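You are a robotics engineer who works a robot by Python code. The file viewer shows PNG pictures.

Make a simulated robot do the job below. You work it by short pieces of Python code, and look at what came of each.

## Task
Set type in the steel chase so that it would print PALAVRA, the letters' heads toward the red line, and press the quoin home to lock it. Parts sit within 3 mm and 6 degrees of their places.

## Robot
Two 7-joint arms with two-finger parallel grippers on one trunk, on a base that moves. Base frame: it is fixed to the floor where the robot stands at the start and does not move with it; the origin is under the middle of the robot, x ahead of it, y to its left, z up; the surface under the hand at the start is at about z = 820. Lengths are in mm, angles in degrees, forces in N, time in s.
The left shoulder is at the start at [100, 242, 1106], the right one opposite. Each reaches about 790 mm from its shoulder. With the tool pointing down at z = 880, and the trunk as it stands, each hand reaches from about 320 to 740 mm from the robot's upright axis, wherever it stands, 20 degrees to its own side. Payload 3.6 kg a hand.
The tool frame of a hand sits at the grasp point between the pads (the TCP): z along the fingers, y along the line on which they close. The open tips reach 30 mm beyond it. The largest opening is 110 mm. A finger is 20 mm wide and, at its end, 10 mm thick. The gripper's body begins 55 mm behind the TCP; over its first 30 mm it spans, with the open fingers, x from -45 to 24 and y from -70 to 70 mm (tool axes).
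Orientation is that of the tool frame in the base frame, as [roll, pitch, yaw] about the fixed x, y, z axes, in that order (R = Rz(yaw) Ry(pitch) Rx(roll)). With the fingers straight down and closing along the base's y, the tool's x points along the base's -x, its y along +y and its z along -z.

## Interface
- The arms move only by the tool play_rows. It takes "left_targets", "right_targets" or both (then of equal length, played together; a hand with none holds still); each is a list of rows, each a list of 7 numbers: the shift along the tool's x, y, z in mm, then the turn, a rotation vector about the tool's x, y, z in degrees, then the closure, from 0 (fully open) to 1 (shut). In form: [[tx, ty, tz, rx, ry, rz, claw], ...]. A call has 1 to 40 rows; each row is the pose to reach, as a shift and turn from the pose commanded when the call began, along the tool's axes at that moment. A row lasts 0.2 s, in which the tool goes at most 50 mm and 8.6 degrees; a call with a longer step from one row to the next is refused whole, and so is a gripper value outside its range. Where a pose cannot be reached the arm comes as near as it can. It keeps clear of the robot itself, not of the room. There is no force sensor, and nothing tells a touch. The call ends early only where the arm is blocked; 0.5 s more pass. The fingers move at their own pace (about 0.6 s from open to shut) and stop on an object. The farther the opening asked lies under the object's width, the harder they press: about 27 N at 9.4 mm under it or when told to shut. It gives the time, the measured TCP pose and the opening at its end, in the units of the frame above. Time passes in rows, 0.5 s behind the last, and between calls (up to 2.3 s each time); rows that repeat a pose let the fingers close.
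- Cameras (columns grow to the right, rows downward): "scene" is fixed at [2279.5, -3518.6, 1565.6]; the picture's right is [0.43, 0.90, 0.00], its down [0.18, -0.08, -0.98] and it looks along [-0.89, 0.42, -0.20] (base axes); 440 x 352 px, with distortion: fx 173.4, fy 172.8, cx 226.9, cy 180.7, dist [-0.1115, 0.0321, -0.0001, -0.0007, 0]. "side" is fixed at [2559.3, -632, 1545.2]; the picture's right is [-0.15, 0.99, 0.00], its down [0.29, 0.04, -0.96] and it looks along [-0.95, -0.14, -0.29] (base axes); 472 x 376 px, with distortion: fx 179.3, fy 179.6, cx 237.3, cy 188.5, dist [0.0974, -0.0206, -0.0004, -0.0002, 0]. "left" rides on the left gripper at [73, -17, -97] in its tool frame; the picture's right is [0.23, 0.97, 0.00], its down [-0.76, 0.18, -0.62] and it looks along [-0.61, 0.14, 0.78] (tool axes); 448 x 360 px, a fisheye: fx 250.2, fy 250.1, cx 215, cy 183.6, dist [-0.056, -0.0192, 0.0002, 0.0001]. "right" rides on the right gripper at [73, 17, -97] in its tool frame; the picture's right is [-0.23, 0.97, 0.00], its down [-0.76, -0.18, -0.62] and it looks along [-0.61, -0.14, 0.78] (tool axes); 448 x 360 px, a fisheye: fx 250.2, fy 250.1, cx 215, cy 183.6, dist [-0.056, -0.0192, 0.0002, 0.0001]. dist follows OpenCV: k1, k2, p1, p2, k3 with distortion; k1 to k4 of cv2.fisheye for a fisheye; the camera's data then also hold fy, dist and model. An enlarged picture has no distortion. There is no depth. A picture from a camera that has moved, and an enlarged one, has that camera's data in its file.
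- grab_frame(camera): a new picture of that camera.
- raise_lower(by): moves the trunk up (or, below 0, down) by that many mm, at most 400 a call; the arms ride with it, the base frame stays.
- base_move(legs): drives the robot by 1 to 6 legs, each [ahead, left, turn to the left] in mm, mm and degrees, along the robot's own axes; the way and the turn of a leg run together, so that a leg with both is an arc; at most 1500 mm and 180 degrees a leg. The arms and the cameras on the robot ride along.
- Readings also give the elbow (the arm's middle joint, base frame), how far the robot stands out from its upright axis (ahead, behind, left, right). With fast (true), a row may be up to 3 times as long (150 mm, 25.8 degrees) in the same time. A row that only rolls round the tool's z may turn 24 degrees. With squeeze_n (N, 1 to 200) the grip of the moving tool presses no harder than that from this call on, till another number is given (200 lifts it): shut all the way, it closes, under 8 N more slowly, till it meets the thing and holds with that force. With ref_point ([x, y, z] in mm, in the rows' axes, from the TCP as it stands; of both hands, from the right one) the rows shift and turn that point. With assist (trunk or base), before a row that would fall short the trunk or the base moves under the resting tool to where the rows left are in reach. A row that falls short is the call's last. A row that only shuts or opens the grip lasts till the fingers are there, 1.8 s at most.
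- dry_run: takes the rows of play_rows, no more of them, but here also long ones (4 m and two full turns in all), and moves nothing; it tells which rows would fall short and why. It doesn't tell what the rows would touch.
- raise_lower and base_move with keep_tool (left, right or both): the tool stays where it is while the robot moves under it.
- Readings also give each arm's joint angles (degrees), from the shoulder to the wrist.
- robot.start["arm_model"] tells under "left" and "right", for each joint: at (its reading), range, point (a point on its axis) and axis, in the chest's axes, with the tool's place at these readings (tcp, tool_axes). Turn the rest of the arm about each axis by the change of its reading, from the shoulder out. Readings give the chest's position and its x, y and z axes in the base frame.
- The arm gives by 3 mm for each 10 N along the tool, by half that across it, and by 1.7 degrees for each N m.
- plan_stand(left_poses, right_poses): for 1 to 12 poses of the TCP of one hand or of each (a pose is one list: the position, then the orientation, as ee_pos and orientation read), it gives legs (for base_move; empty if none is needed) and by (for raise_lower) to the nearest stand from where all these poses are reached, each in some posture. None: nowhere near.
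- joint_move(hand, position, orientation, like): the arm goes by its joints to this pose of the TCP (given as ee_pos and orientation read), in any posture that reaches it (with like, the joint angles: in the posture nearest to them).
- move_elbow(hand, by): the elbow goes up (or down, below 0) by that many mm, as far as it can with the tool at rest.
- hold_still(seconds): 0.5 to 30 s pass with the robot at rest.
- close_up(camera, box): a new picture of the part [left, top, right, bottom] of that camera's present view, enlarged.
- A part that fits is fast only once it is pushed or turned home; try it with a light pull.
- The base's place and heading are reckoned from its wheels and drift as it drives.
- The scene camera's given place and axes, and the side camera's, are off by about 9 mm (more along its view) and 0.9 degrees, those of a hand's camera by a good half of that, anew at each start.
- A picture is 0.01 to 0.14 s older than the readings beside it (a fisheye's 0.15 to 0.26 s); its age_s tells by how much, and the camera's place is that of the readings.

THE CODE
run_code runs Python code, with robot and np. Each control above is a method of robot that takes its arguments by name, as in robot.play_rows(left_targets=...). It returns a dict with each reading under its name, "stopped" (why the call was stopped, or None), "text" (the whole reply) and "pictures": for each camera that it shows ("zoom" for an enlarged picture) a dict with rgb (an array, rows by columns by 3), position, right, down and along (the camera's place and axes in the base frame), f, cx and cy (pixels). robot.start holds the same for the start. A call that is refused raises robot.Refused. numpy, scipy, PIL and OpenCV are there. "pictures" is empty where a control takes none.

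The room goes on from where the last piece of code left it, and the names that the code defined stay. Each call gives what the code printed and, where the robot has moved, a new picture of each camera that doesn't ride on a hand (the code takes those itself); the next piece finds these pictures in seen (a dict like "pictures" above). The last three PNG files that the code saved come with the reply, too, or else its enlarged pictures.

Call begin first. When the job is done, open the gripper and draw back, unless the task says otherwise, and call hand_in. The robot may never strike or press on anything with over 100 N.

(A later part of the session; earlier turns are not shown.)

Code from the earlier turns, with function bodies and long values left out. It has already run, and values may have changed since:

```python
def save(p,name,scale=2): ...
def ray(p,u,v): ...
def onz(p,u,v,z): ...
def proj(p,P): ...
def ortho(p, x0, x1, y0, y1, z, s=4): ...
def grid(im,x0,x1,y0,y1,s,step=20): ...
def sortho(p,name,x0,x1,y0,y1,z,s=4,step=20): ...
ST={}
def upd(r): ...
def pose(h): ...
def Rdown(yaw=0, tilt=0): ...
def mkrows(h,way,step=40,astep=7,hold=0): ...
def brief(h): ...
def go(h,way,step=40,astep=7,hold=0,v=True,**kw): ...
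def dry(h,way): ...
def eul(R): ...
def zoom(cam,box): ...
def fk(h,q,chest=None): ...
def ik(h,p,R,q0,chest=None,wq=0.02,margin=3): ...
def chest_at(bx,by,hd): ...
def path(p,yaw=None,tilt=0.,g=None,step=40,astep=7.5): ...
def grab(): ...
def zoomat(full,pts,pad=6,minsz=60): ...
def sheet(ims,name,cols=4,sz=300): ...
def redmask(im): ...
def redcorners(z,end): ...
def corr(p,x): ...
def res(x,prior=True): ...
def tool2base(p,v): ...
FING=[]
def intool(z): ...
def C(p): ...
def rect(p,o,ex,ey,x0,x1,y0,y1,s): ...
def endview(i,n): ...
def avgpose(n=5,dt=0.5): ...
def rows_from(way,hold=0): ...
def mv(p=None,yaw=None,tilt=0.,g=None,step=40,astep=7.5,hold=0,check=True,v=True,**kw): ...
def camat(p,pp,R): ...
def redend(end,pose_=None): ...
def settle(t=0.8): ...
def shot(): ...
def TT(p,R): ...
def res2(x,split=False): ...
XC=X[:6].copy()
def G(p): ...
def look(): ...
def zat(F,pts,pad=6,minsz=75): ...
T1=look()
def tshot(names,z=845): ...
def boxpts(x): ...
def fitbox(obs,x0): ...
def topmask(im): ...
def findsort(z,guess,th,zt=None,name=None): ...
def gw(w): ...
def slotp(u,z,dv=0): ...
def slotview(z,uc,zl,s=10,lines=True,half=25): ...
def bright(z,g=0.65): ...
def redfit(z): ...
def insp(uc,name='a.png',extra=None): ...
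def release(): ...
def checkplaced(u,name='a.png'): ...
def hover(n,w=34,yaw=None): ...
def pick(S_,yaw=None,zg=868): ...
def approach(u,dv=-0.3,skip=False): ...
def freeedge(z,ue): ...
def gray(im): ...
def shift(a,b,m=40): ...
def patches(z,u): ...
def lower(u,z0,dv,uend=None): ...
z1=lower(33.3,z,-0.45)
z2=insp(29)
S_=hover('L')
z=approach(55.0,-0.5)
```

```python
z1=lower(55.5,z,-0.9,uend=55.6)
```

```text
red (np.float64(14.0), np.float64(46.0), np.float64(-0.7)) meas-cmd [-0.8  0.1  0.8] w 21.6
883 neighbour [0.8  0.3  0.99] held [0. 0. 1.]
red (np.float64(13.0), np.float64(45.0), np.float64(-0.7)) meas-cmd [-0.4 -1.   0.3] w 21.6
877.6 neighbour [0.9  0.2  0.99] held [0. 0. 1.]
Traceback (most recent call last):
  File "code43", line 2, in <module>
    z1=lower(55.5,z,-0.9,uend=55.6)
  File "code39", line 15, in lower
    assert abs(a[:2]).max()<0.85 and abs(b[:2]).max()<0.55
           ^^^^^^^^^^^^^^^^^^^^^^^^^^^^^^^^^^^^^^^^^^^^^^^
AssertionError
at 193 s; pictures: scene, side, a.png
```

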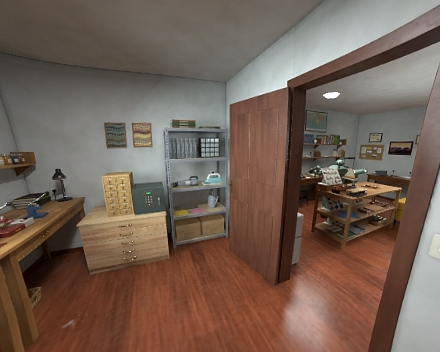

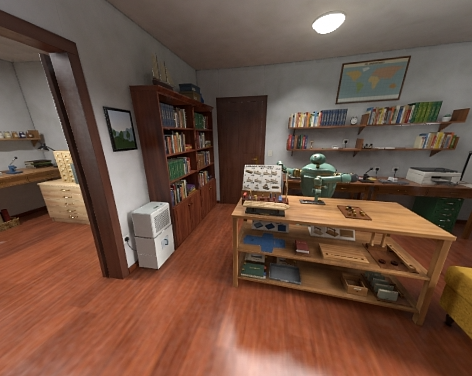

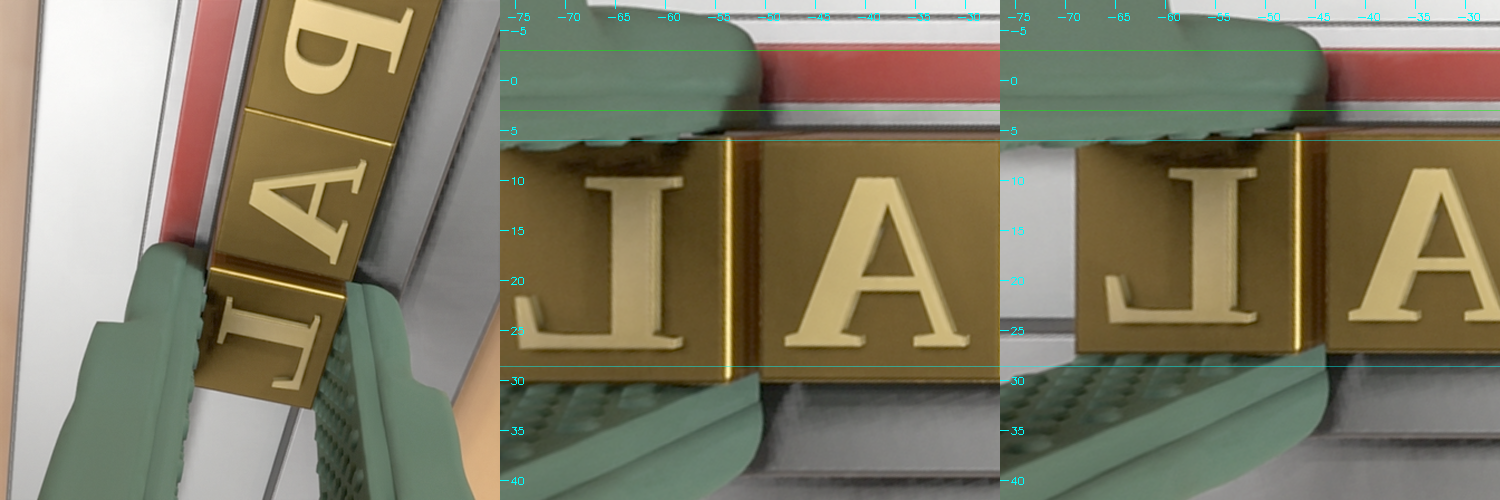

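```python
def lower(u,z0,dv,uend=None):
    n0,h0=patches(z0,u); uend=u-0.3 if uend is None else uend
    mv(slotp(u+3,887.5,dv),step=2,v=False)
    for zz in(883,877.6):
        mv(slotp(u+3,zz,dv),step=1.5,v=False); z=insp(u-4); n1,h1=patches(z,u); a,b=shift(n0,n1),shift(h0,h1); print(zz,'neighbour',a,'held',b)
        assert -0.85<a[0]<1.5 and abs(a[1])<0.9 and abs(b[:2]).max()<0.55
    mv(slotp(uend,877.6,dv),step=1,v=False); mv(slotp(uend,876.6,dv),step=1,v=False)
    z=insp(u-4); n1,h1=patches(z,u); print('end neighbour',shift(n0,n1),'held',shift(h0,h1)); return z
mv(slotp(55.7,877.6,-0.8),step=1,v=False); mv(slotp(55.7,876.6,-0.8),step=1); z2=insp(51)
```

```text
cmd [637.2 -80.  876.6] -91.7 err [-0.2  0.   1.8 -0.3  0.1  0.2] w 21.6 j [ 125   32 -105  110  131  -96   42] 
red (np.float64(10.0), np.float64(41.0), np.float64(-0.6)) meas-cmd [-0.2  0.1  1.6] w 21.6
at 195 s; pictures: scene, side, a.png
```

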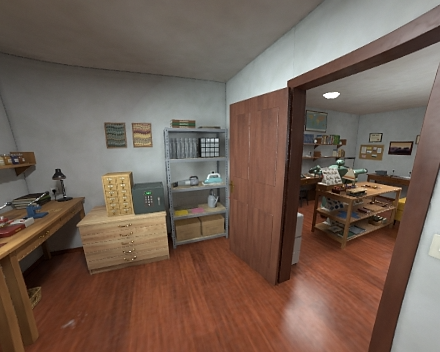

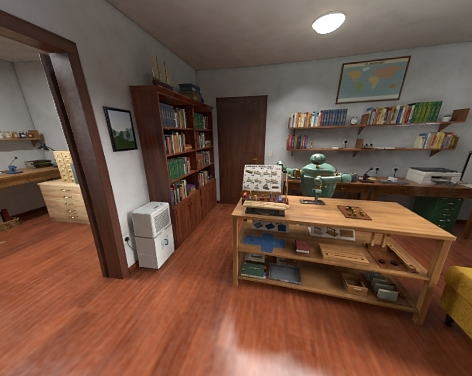

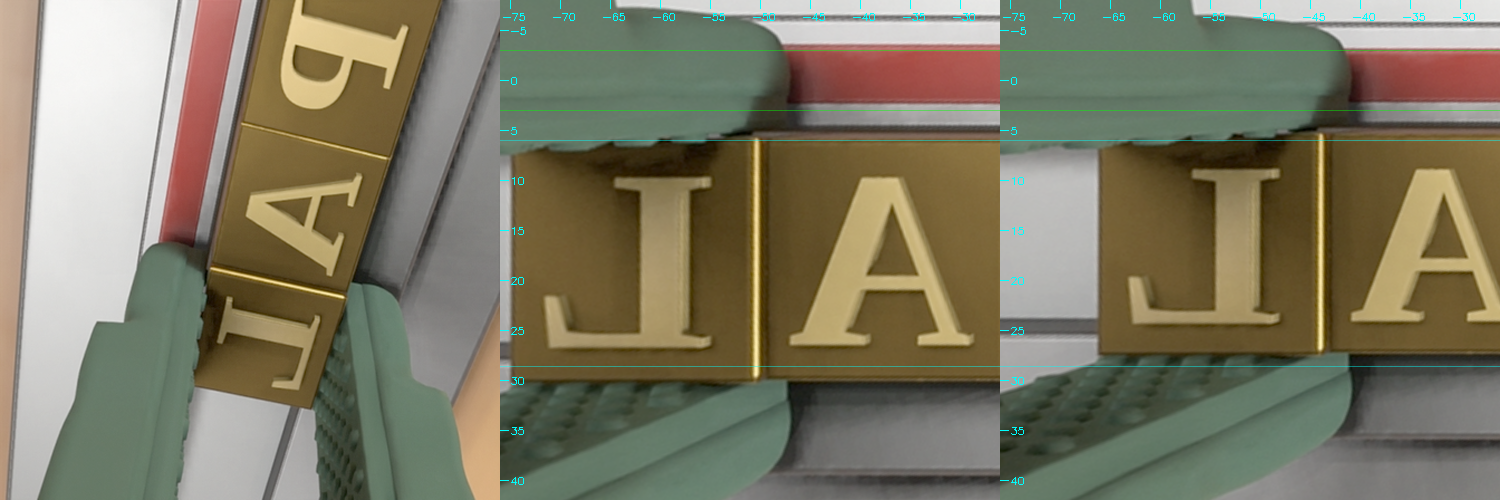

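```python
release(); z=checkplaced(55,'c.png'); print(freeedge(z,66))
S_=hover('A3',w=30)
```

```text
red (np.float64(12.5), np.float64(58.5), np.float64(-0.5))
66.5
cmd [913. 230. 897.] -240 err [ 0.1  0.1  1.5  0.2 -0.1 -0.1] w 29.4 j [  97   61  -60   66  126 -134 -158] 
sort 912.8 230.35 ang 29.0 size 22.0 21.9
at 205 s; pictures: scene, side, c.png, b.png
```

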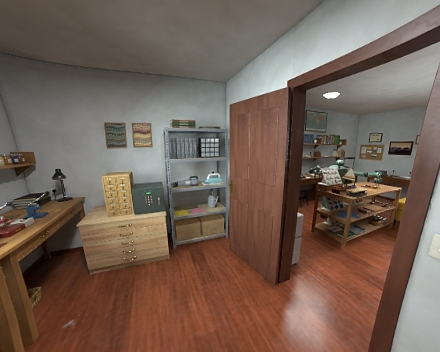

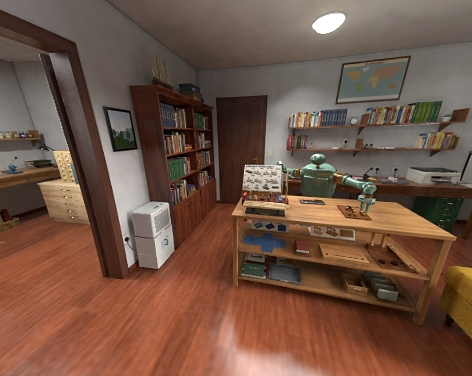

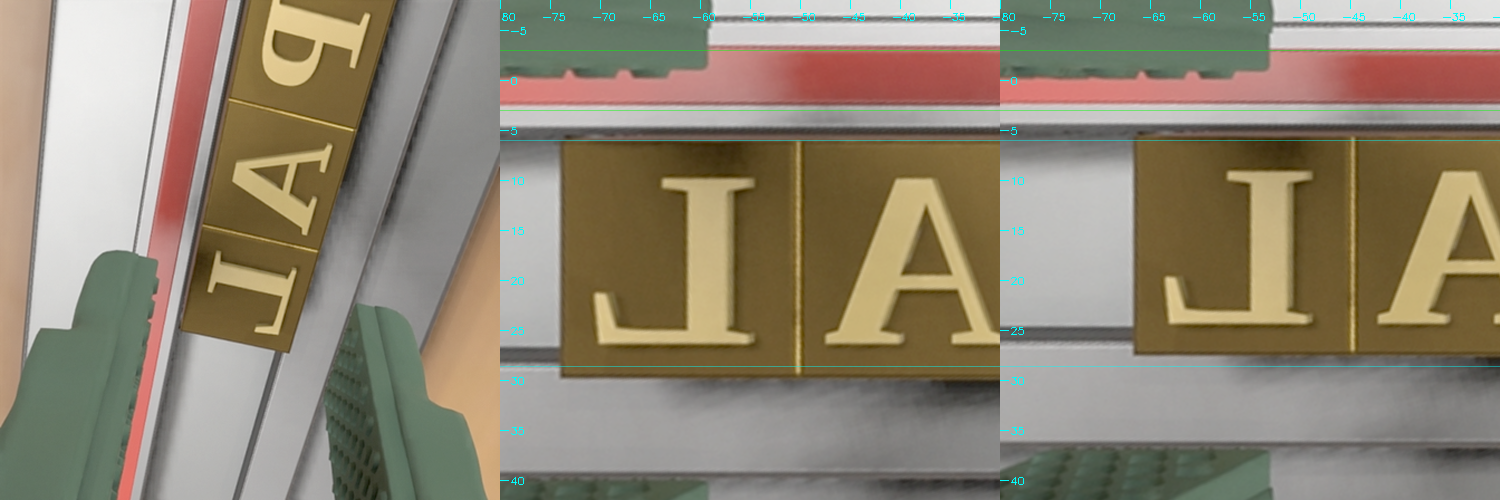

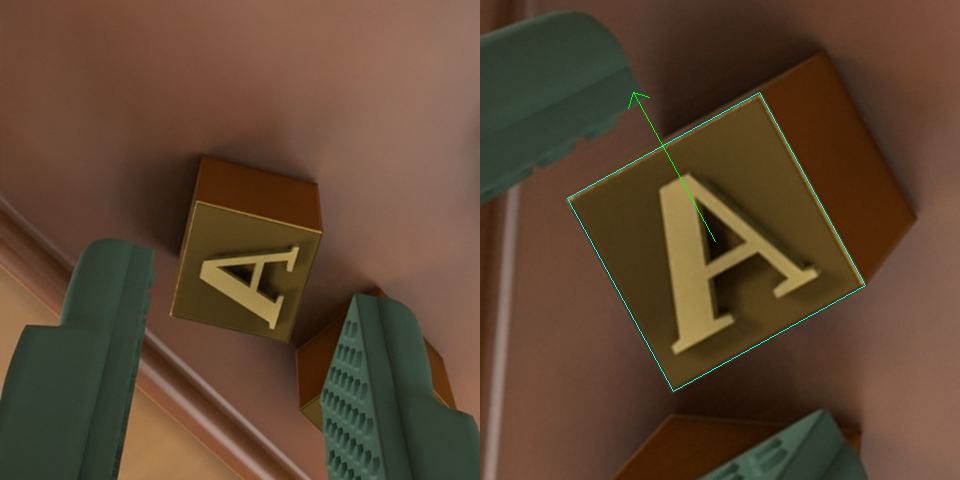

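```python
q=corr(intool(FING[4][2]),XC)
for uv in[(30,210),(76,212),(110,90),(220,90),(0,300)]:
    d=ray(q,*uv); o=q['position']; print((o+d*(9.7-o[0])/d[0]).round(1))
B_,_=findsort(T1,[872,232],87)
top,_=boxpts([B_[0],B_[1],B_[2],22,22,848,826]); e=np.array([np.cos(np.radians(S_[2])),np.sin(np.radians(S_[2]))]); f=np.array([-e[1],e[0]])
print(((top[:,:2]-S_[:2])@np.array([e,f]).T).round(1))
```

```text
[  9.7 -25.7   1.1]
[  9.7 -22.1   2.2]
[  9.7 -22.1  25.1]
[  9.7 -11.9  30.1]
[  9.7 -25.8 -12.3]
sort 873.36 232.91 ang 85.2 size 20.4 19.9
[[-36.3  36.6]
 [-18.   24.4]
 [-30.2   6.1]
 [-48.5  18.3]]
at 205 s; pictures: none, as the robot has not moved
```

```python
mv(g=gw(27),hold=3,check=False)
def pick(S_,yaw=None,zg=868,bias=(0,0)):
    yaw=S_[2]-270 if yaw is None else yaw
    mv([S_[0]+bias[0],S_[1]+bias[1],888],yaw,step=8,hold=1,v=False)
    mv([S_[0]+bias[0],S_[1]+bias[1],zg],step=6,hold=1,v=False)
    F=look(); z=zat(F,[[S_[0],S_[1],842]],minsz=120); save(z,'c.png',1.2)
    mv([S_[0],S_[1],zg],v=False)
    mv(g=1,hold=5,squeeze_n=20,check=False)
    assert 19<ST['left_width']<24
    mv([S_[0],S_[1],zg+26],step=8,v=False)
    mv([S_[0],S_[1],930],step=25,v=False)
pick(S_,bias=0.3*e); z=approach(77.3,-0.7)
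```

```text
cmd [913. 230. 897.] -240 err [-0.7 -0.7  1.9  0.1 -0.2 -0. ] w 26.4 j [  97   61  -60   66  126 -135 -158] 
cmd [912.8 230.4 868. ] -241.0 err [-0.5  0.2  0.5  0.1 -0.3  0.1] w 21.3 j [  92   61  -58   67  122 -129 -162] 
red high (np.float64(19.0), np.float64(85.0), np.float64(0.4)) free edge 66.8
red (np.float64(37.0), np.float64(73.0), np.float64(0.05)) meas-cmd [-0.3 -0.9  0.7] w 21.3
at 220 s; pictures: scene, side, c.png, z.png, a.png
```

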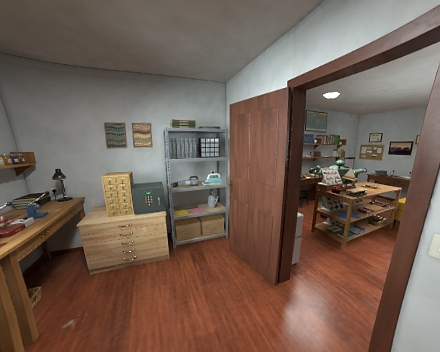

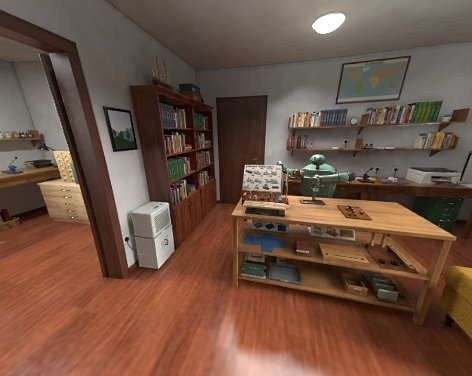

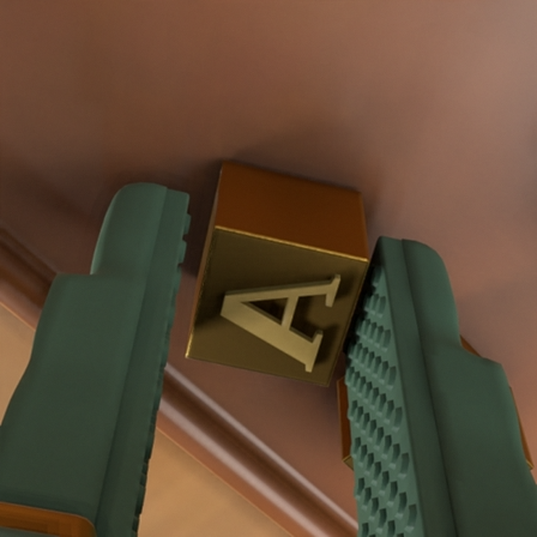

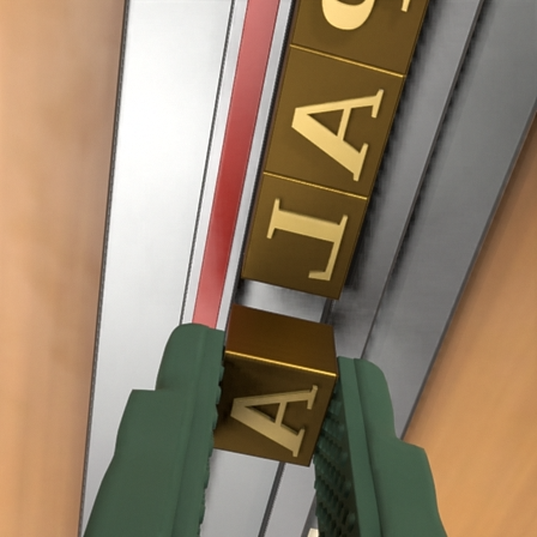

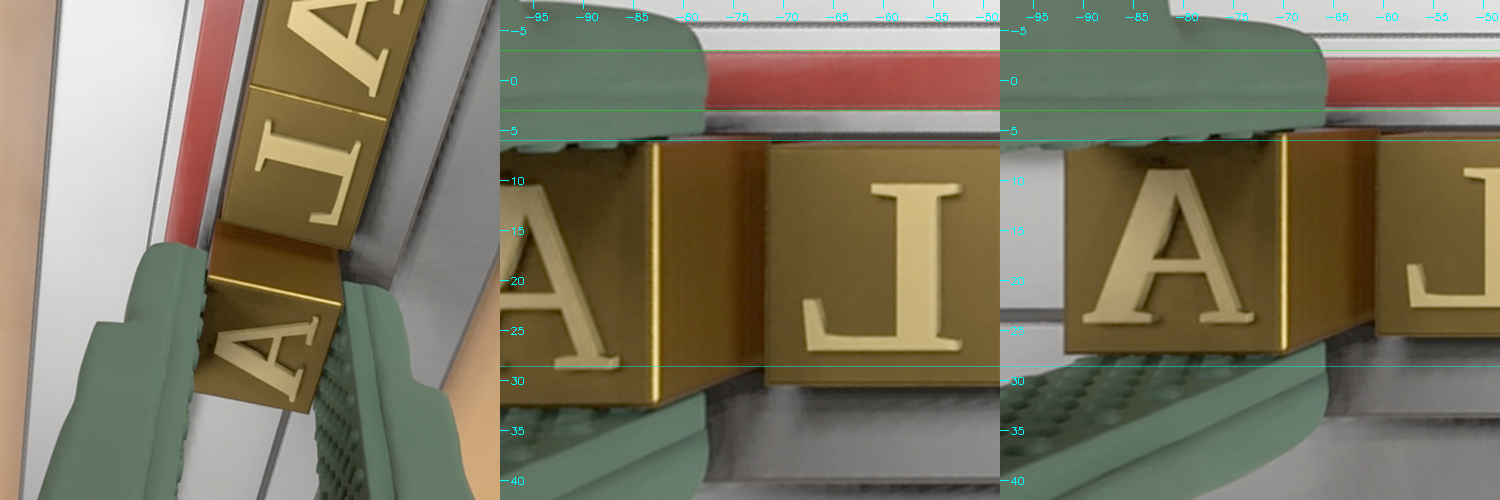

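```python
def centre(u,z,zh=887.8,du=3):
    dv=redfit(z)[2]-0.1
    for i in range(4):
        mv(slotp(u+du,zh,dv),step=2,v=False); z=insp(u-4); d=redfit(z)[2]-0.1
        if abs(d-dv)<0.16: break
        dv=dv+0.8*(d-dv)
    print('dv',dv); return z,dv
z,dv=centre(77.3,z)
z1=lower(77.3,z,dv,uend=76.7)
```

```text
red (np.float64(37.0), np.float64(74.0), np.float64(0.25)) meas-cmd [-0.4 -0.5  0.1] w 21.3
red (np.float64(37.0), np.float64(76.5), np.float64(0.4)) meas-cmd [-0.6 -0.5  0.1] w 21.3
red (np.float64(37.0), np.float64(75.5), np.float64(-0.25)) meas-cmd [0.9 0.2 1. ] w 21.3
red (np.float64(37.0), np.float64(76.0), np.float64(-0.7)) meas-cmd [1.3 0.  1. ] w 21.3
dv -0.6855199999999999
red (np.float64(36.0), np.float64(70.0), np.float64(-0.5)) meas-cmd [-0.1  0.  -0.6] w 21.3
883 neighbour [-0.2   0.2   0.99] held [0. 0. 1.]
red (np.float64(35.0), np.float64(67.0), np.float64(-0.55)) meas-cmd [ 0.2 -1.1 -0.3] w 21.3
877.6 neighbour [0.   0.2  0.99] held [0. 0. 1.]
red (np.float64(31.0), np.float64(63.0), np.float64(-0.85)) meas-cmd [ 0.9 -0.7  0.8] w 21.3
end neighbour [-0.6  -0.1   0.99] held [0. 0. 1.]
at 232 s; pictures: scene, side, a.png
```

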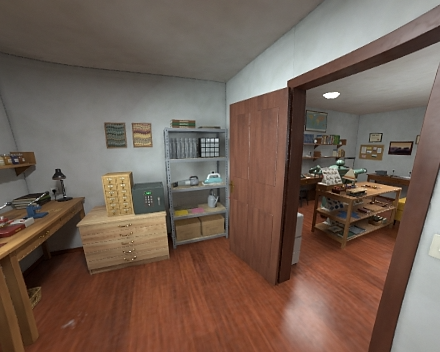

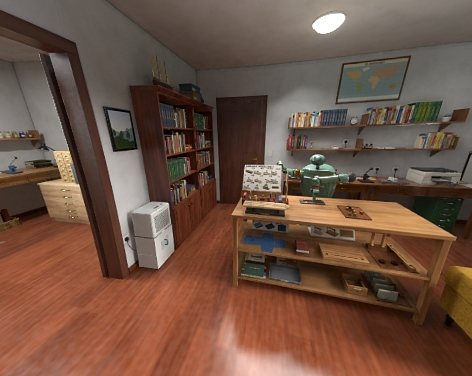

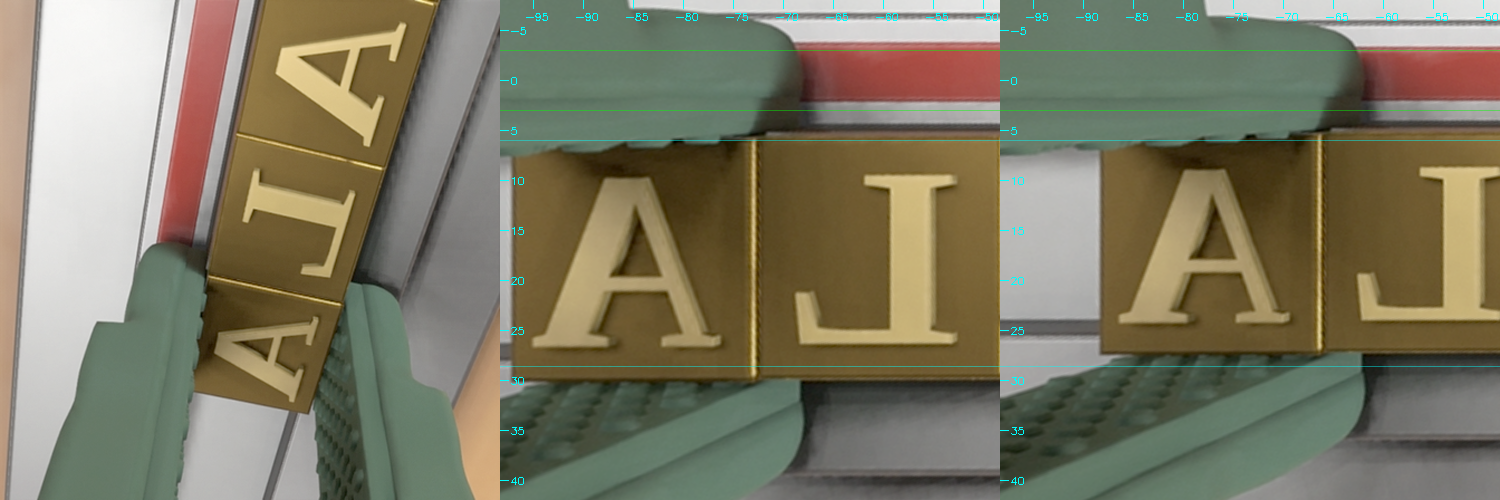

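```python
release(); z=checkplaced(77,'c.png'); print(freeedge(z,88))
S_=hover('V',w=30)
```

```text
red (np.float64(34.0), np.float64(79.5), np.float64(-0.5))
88.8
cmd [927. 162. 897.] -127 err [ 0.1  1.4  2.2  0.3  0.  -0.2] w 30.5 j [ 117   53  -93   59  133 -119  -50] 
sort 927.5 161.15 ang 143.6 size 22.2 21.6
at 239 s; pictures: scene, side, c.png, b.png
```

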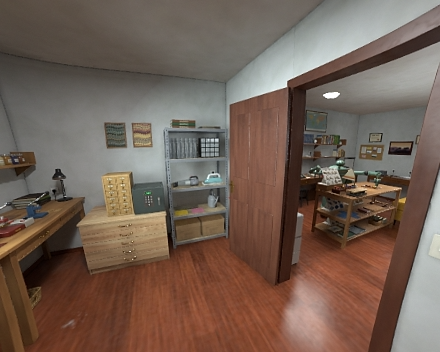

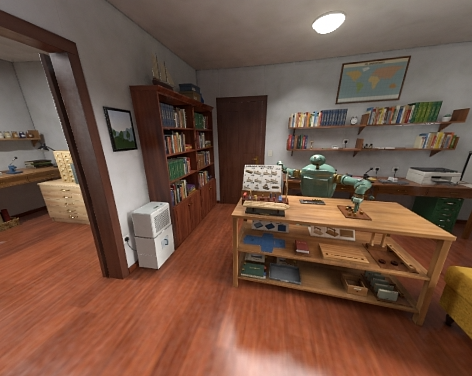

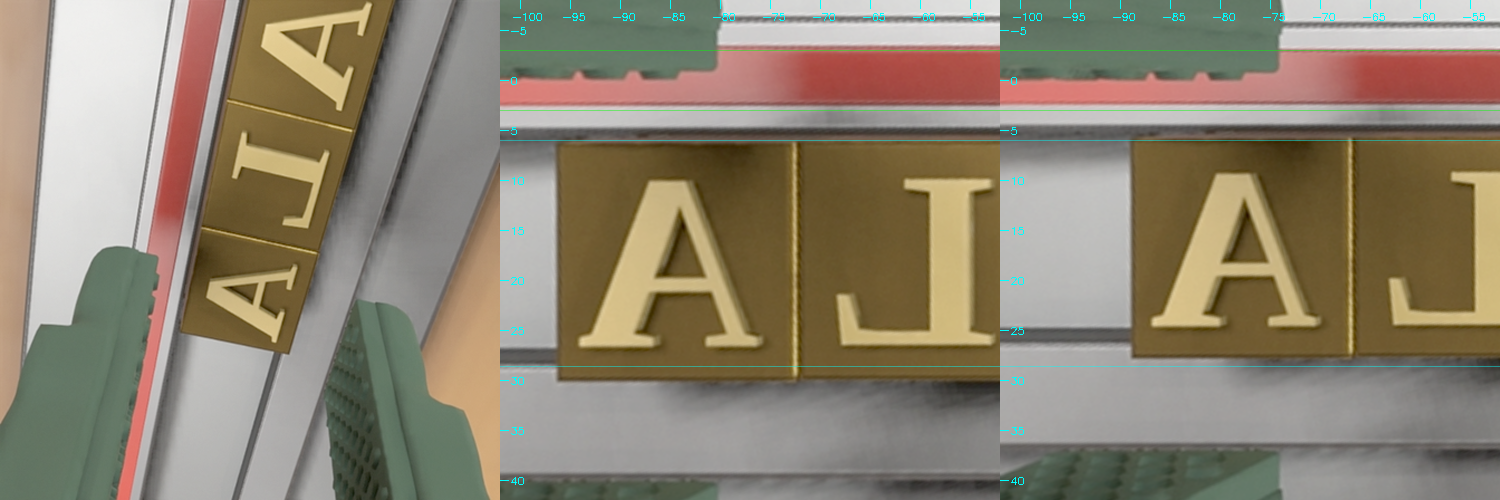

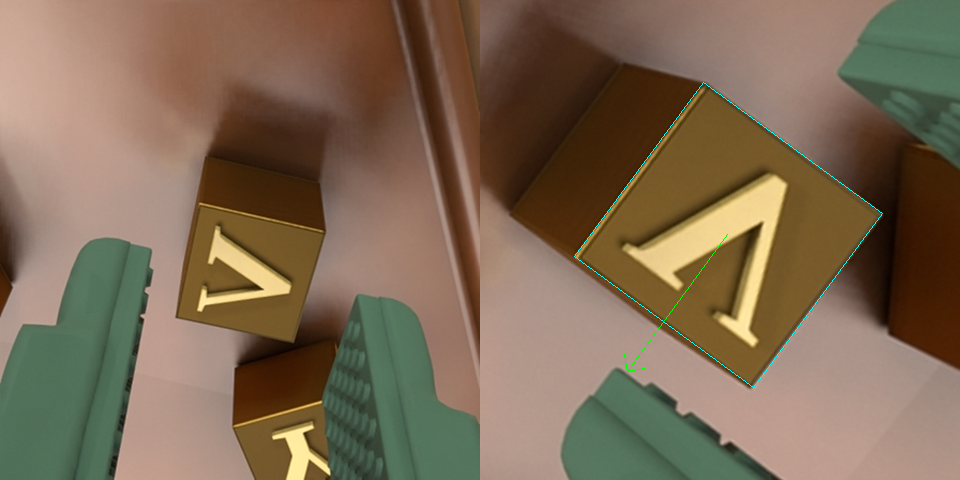

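```python
pick(S_); z=approach(99.4,-0.7)
```

```text
cmd [927.5 161.2 868. ] -126.4 err [ 1.   1.   0.4  0.1 -0.3 -0.1] w 21.8 j [ 114   54  -92   61  129 -114  -52] 
red high (np.float64(41.5), np.float64(107.0), np.float64(-0.55)) free edge 88.8
red (np.float64(59.5), np.float64(98.5), np.float64(-0.75)) meas-cmd [-1.2  0.1 -0.1] w 21.8
at 252 s; pictures: scene, side, c.png, z.png, a.png
```

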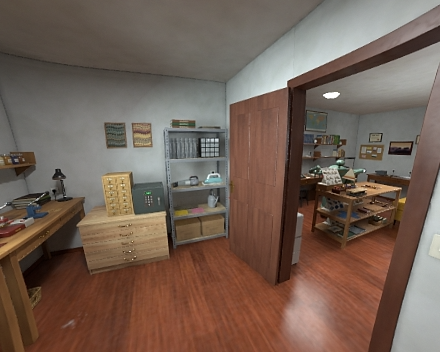

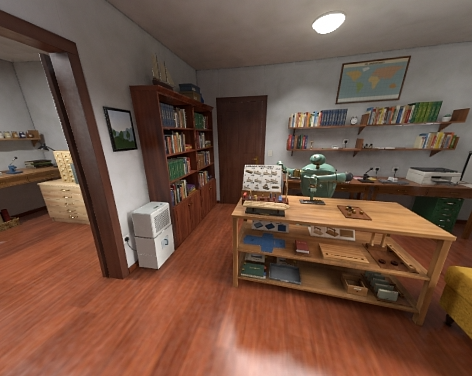

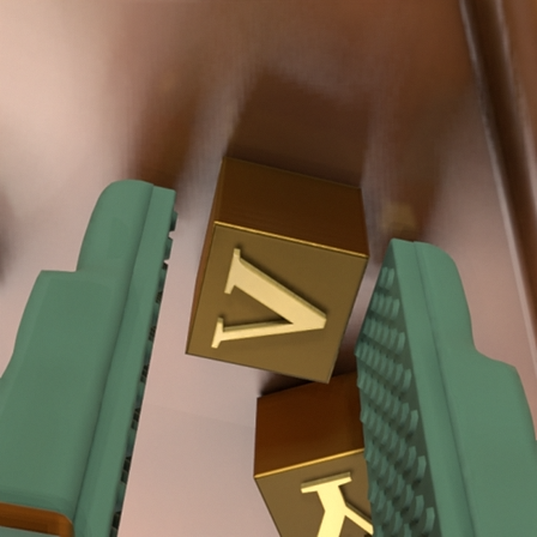

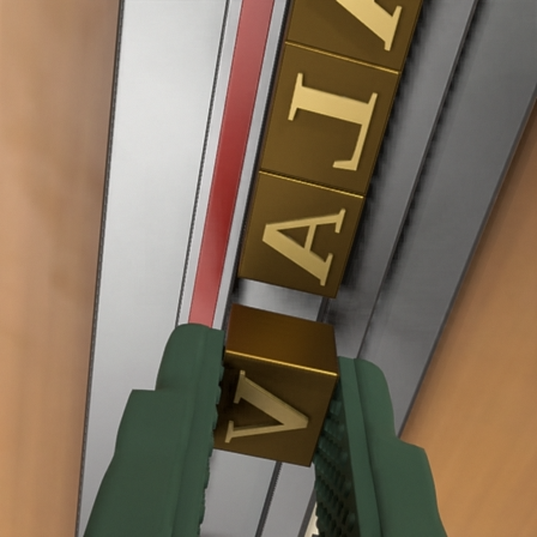

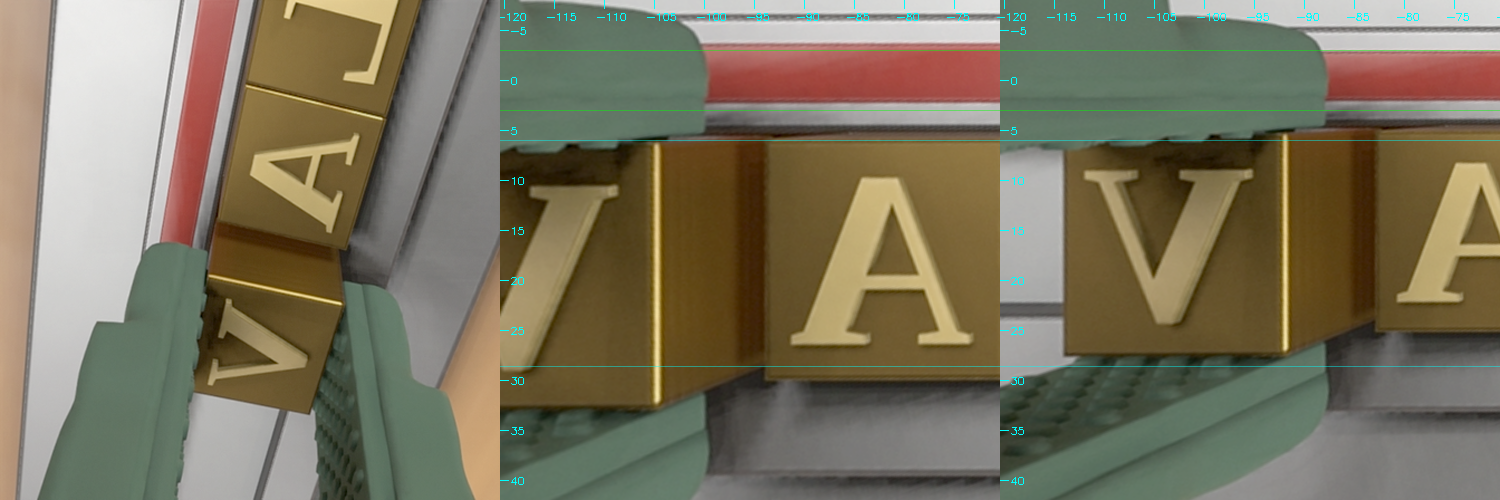

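```python
z1=lower(99.4,z,-0.8,uend=98.9)
```

```text
red (np.float64(58.0), np.float64(91.5), np.float64(-0.7)) meas-cmd [0.5 0.4 0.4] w 21.8
883 neighbour [0.8  0.2  0.99] held [0. 0. 1.]
red (np.float64(57.0), np.float64(90.5), np.float64(-1.1)) meas-cmd [-0.7 -0.9 -0.3] w 21.8
877.6 neighbour [ 0.3  -0.3   0.99] held [0. 0. 1.]
red (np.float64(53.0), np.float64(86.0), np.float64(-0.7)) meas-cmd [ 0.8 -0.7  1.7] w 21.8
end neighbour [-0.6  -0.1   0.99] held [0. 0. 1.]
at 259 s; pictures: scene, side, a.png
```

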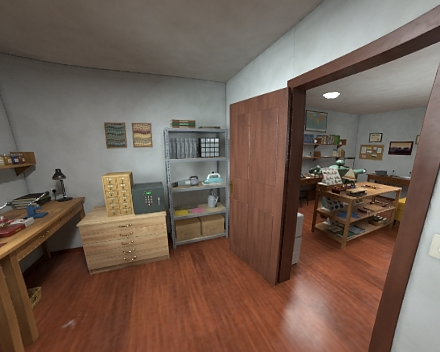

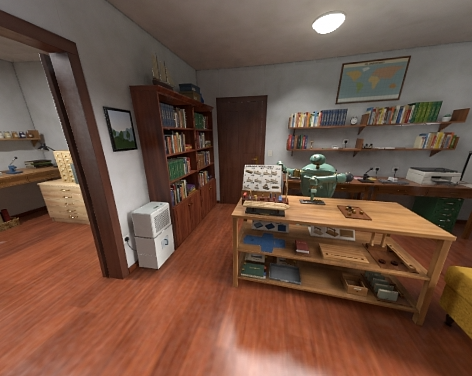

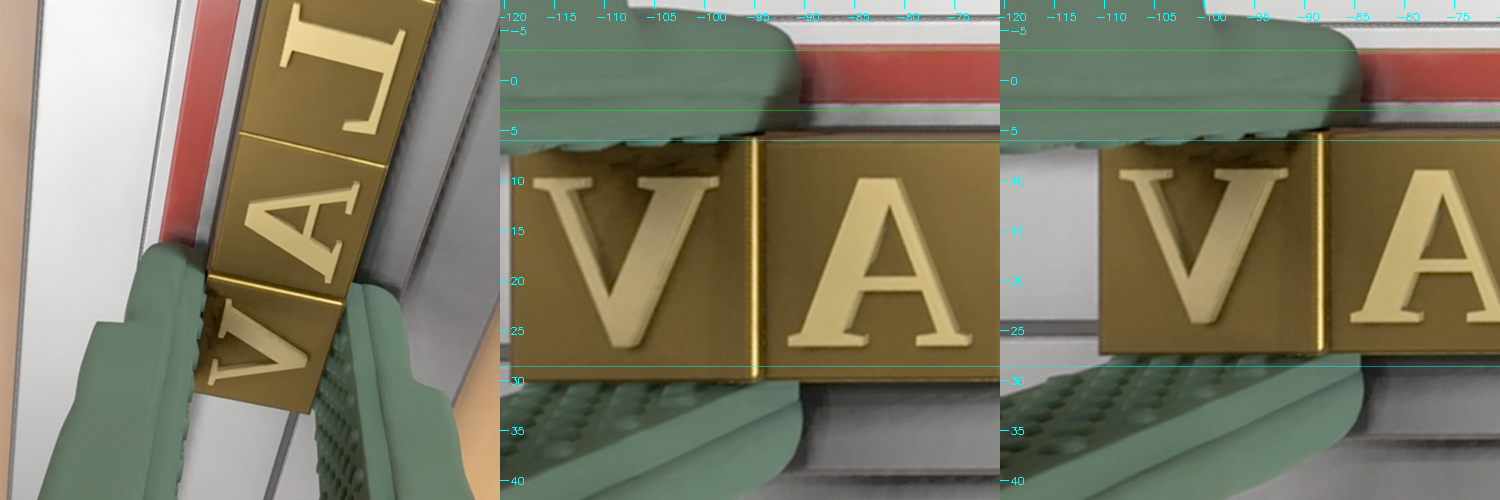

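```python
mv(slotp(98.5,876.3,-0.8),step=1,hold=1,v=False)
release(); z=checkplaced(99,'c.png'); print(freeedge(z,110))
S_=hover('R',w=30)
```

```text
red (np.float64(56.0), np.float64(101.5), np.float64(-0.9))
110.4
cmd [801. 152. 897.] -125 err [-0.7  0.  -0.6  0.1 -0.1  0.2] w 29.7 j [ 120   69  -95  101  135 -118  -24] 
sort 799.19 151.24 ang 141.8 size 21.9 21.7
at 267 s; pictures: scene, side, c.png, b.png
```

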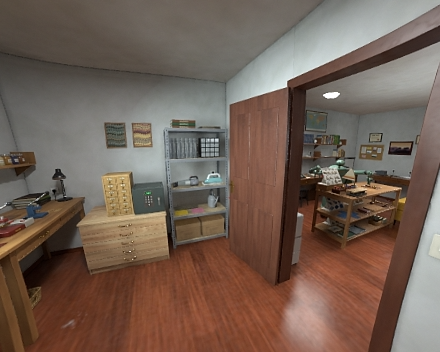

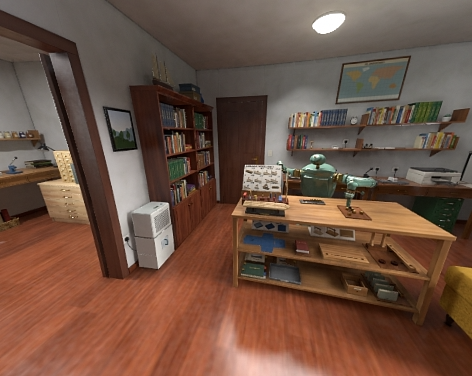

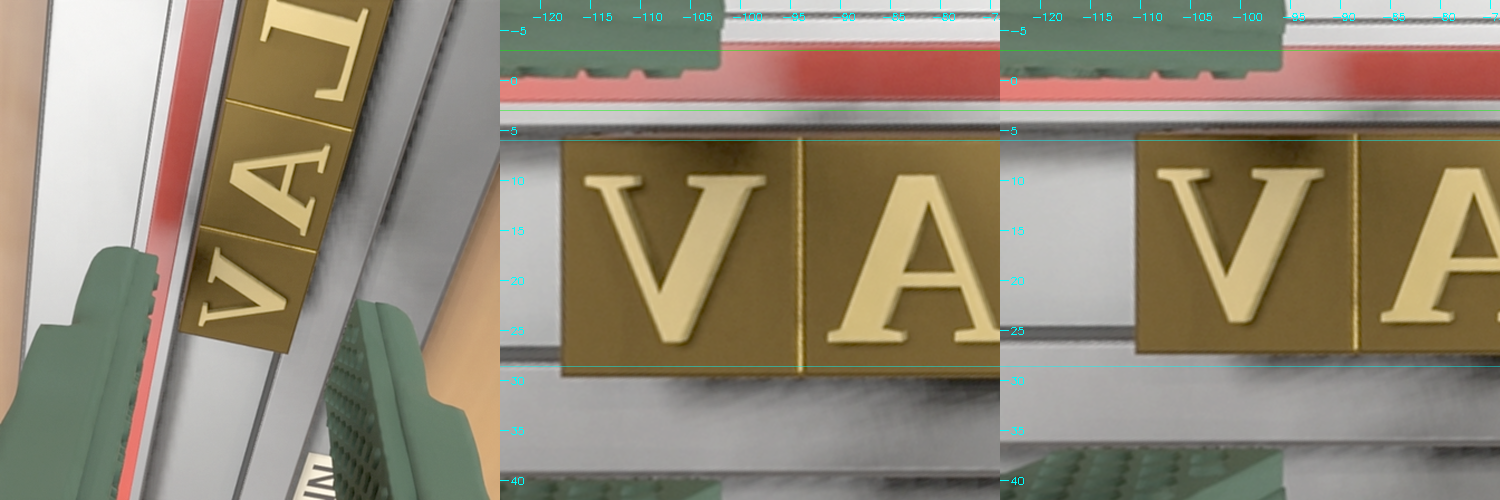

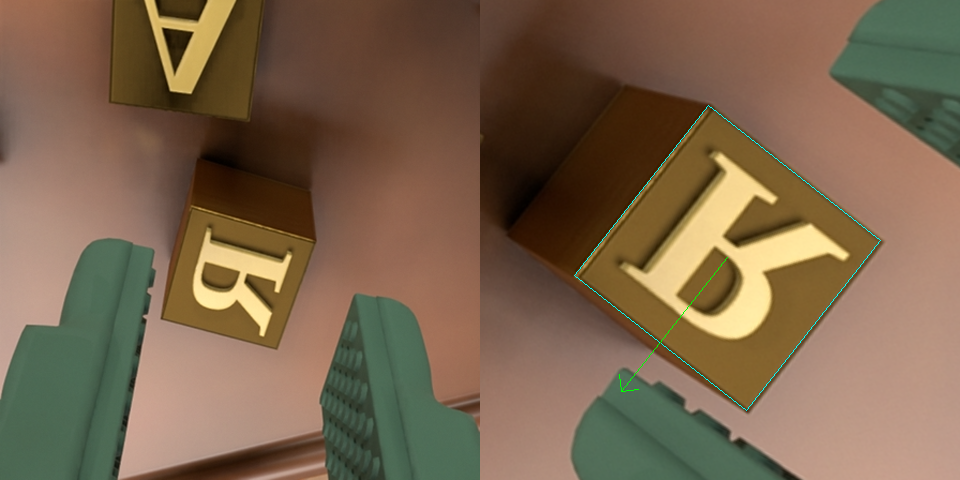

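```python
pick(S_); z=approach(121.4,-0.9)
```

```text
cmd [799.2 151.2 868. ] -128.2 err [0.5 0.7 1.  0.2 0.1 0. ] w 21.5 j [ 116   70  -94  102  130 -113  -29] 
red high (np.float64(63.5), np.float64(129.0), np.float64(-0.5)) free edge 110.4
red (np.float64(81.0), np.float64(121.0), np.float64(-0.75)) meas-cmd [ 0.3  0.7 -0.4] w 21.5
at 279 s; pictures: scene, side, c.png, z.png, a.png
```

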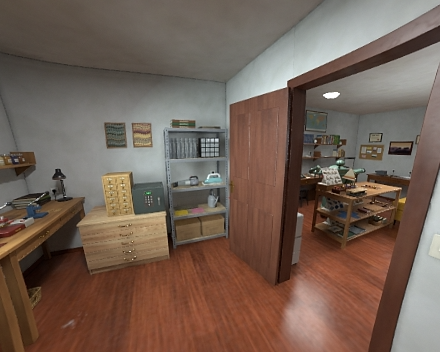

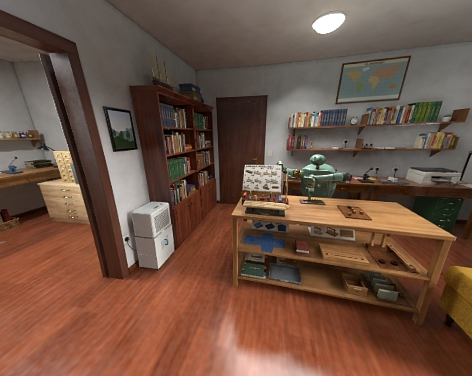

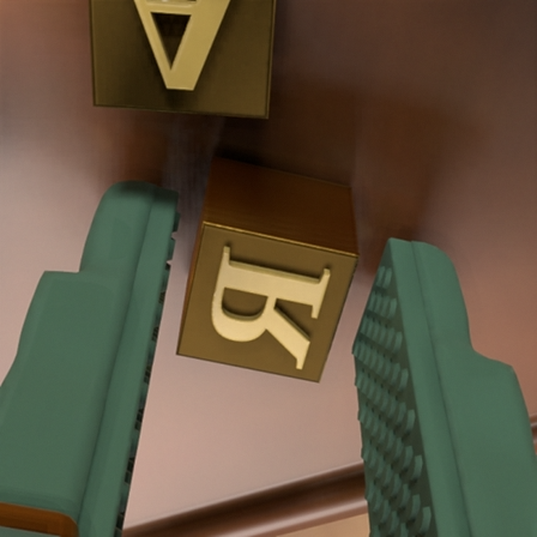

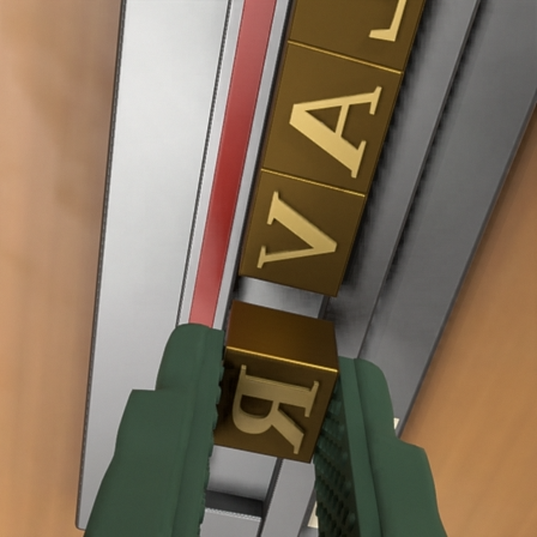

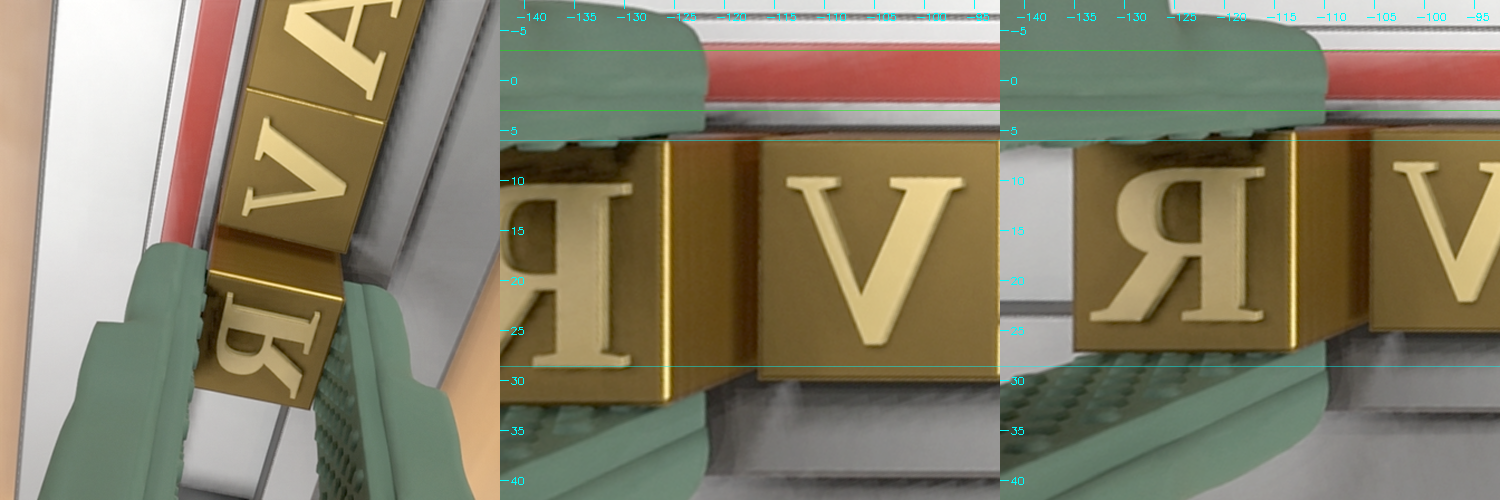

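```python
z1=lower(121.6,z,-0.85,uend=121.4)
```

```text
red (np.float64(80.0), np.float64(113.5), np.float64(-0.65)) meas-cmd [ 0.4 -0.8  0.1] w 21.5
883 neighbour [-0.5  0.1  1. ] held [0. 0. 1.]
red (np.float64(79.0), np.float64(112.0), np.float64(-0.65)) meas-cmd [ 1.1 -0.2  0.1] w 21.5
877.6 neighbour [-0.8   0.1   0.99] held [0. 0. 1.]
red (np.float64(75.5), np.float64(109.5), np.float64(-0.85)) meas-cmd [ 1.4 -0.1  1.3] w 21.5
end neighbour [-1.1  -0.2   0.99] held [0. 0. 1.]
at 286 s; pictures: scene, side, a.png
```

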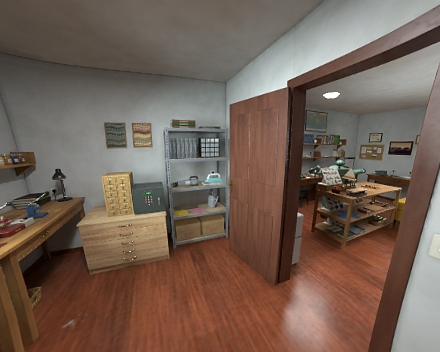

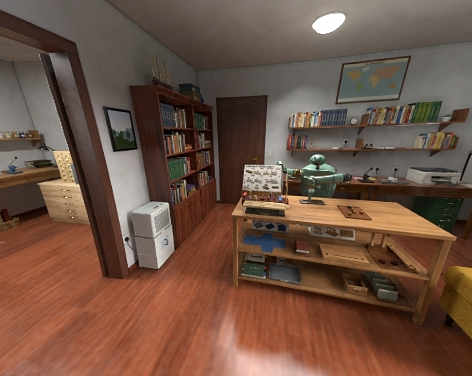

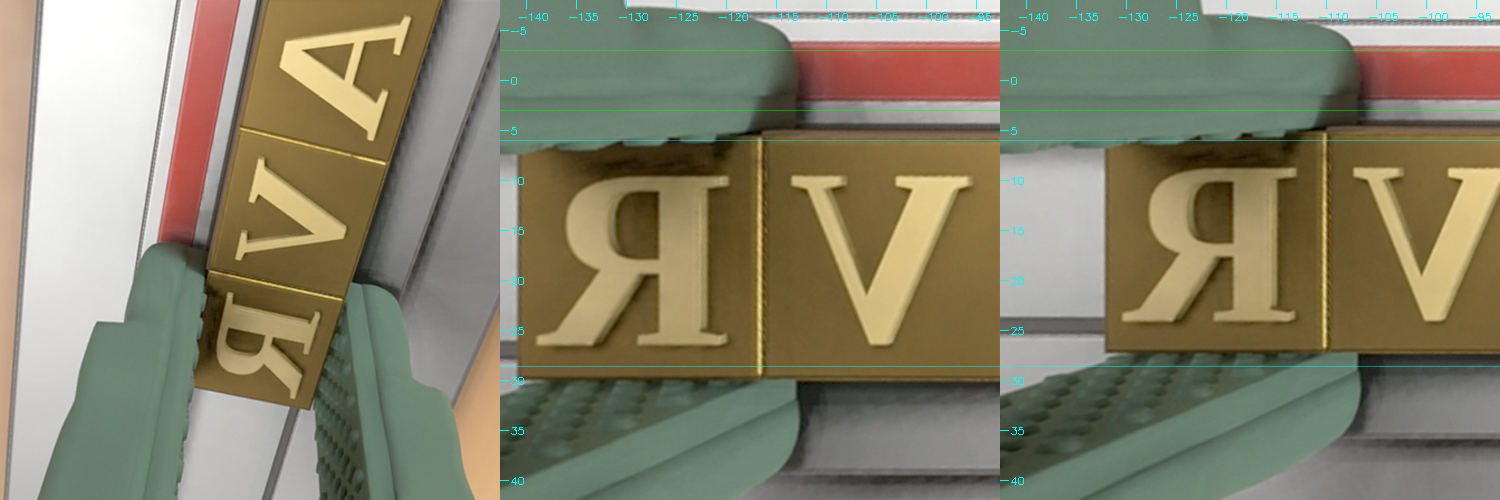

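```python
release(); z=checkplaced(121,'c.png'); print(freeedge(z,132))
S_=hover('A2',w=30)
```

```text
red (np.float64(78.0), np.float64(124.5), np.float64(-0.35))
132.3
cmd [807. 190. 897.] -29 err [-0.6 -0.4  0.7  0.3 -0.1 -0. ] w 29.8 j [ 145   72 -123  101  136 -109   62] 
sort 806.38 190.9 ang 241.2 size 22.1 21.7
at 294 s; pictures: scene, side, c.png, b.png
```

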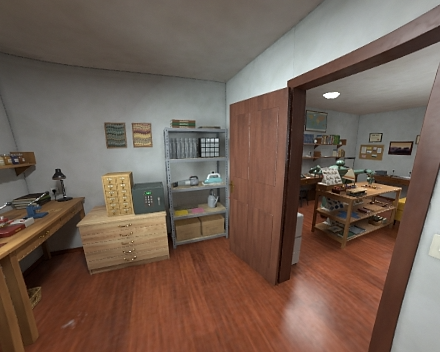

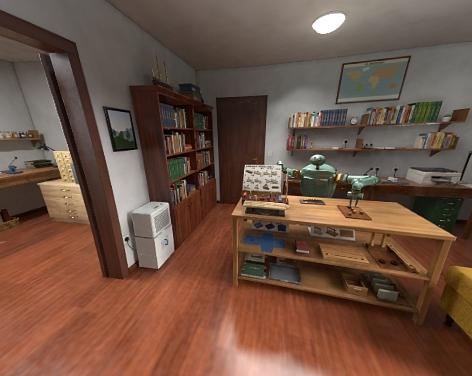

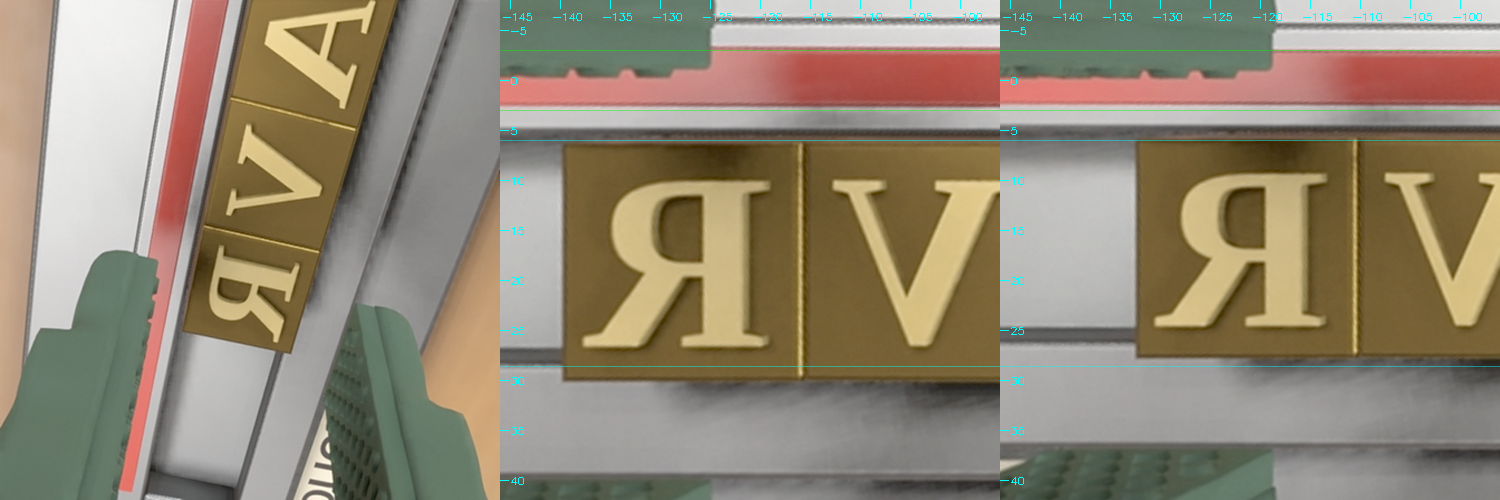

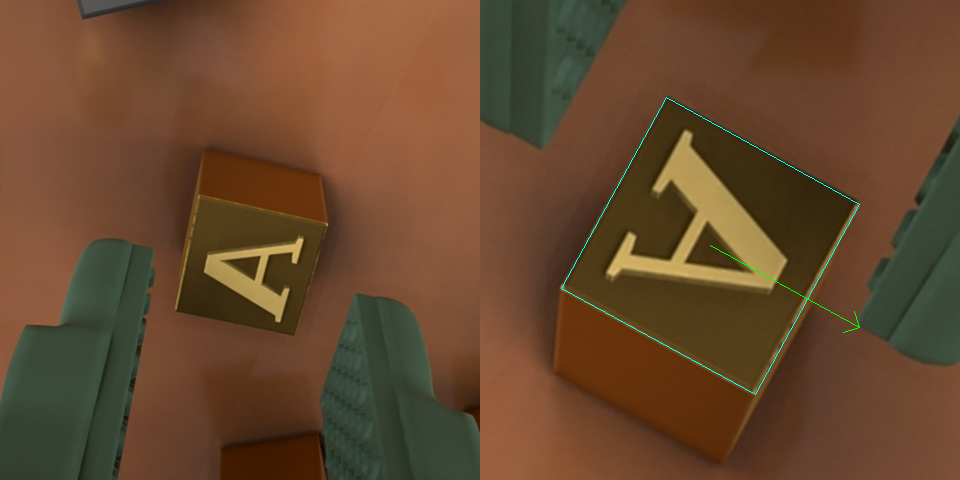

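```python
pick(S_); z=approach(143.3,-0.8)
```

```text
cmd [806.4 190.9 868. ] -28.8 err [ 0.1 -0.8  1.3  0.4  0.   0.1] w 21.5 j [ 141   73 -123  102  131 -104   60] 
red high (np.float64(85.5), np.float64(151.0), np.float64(-1.25)) free edge 132.1
red (np.float64(103.0), np.float64(143.0), np.float64(-1.2)) meas-cmd [ 1.1 -0.5  0.2] w 21.5
at 307 s; pictures: scene, side, c.png, z.png, a.png
```

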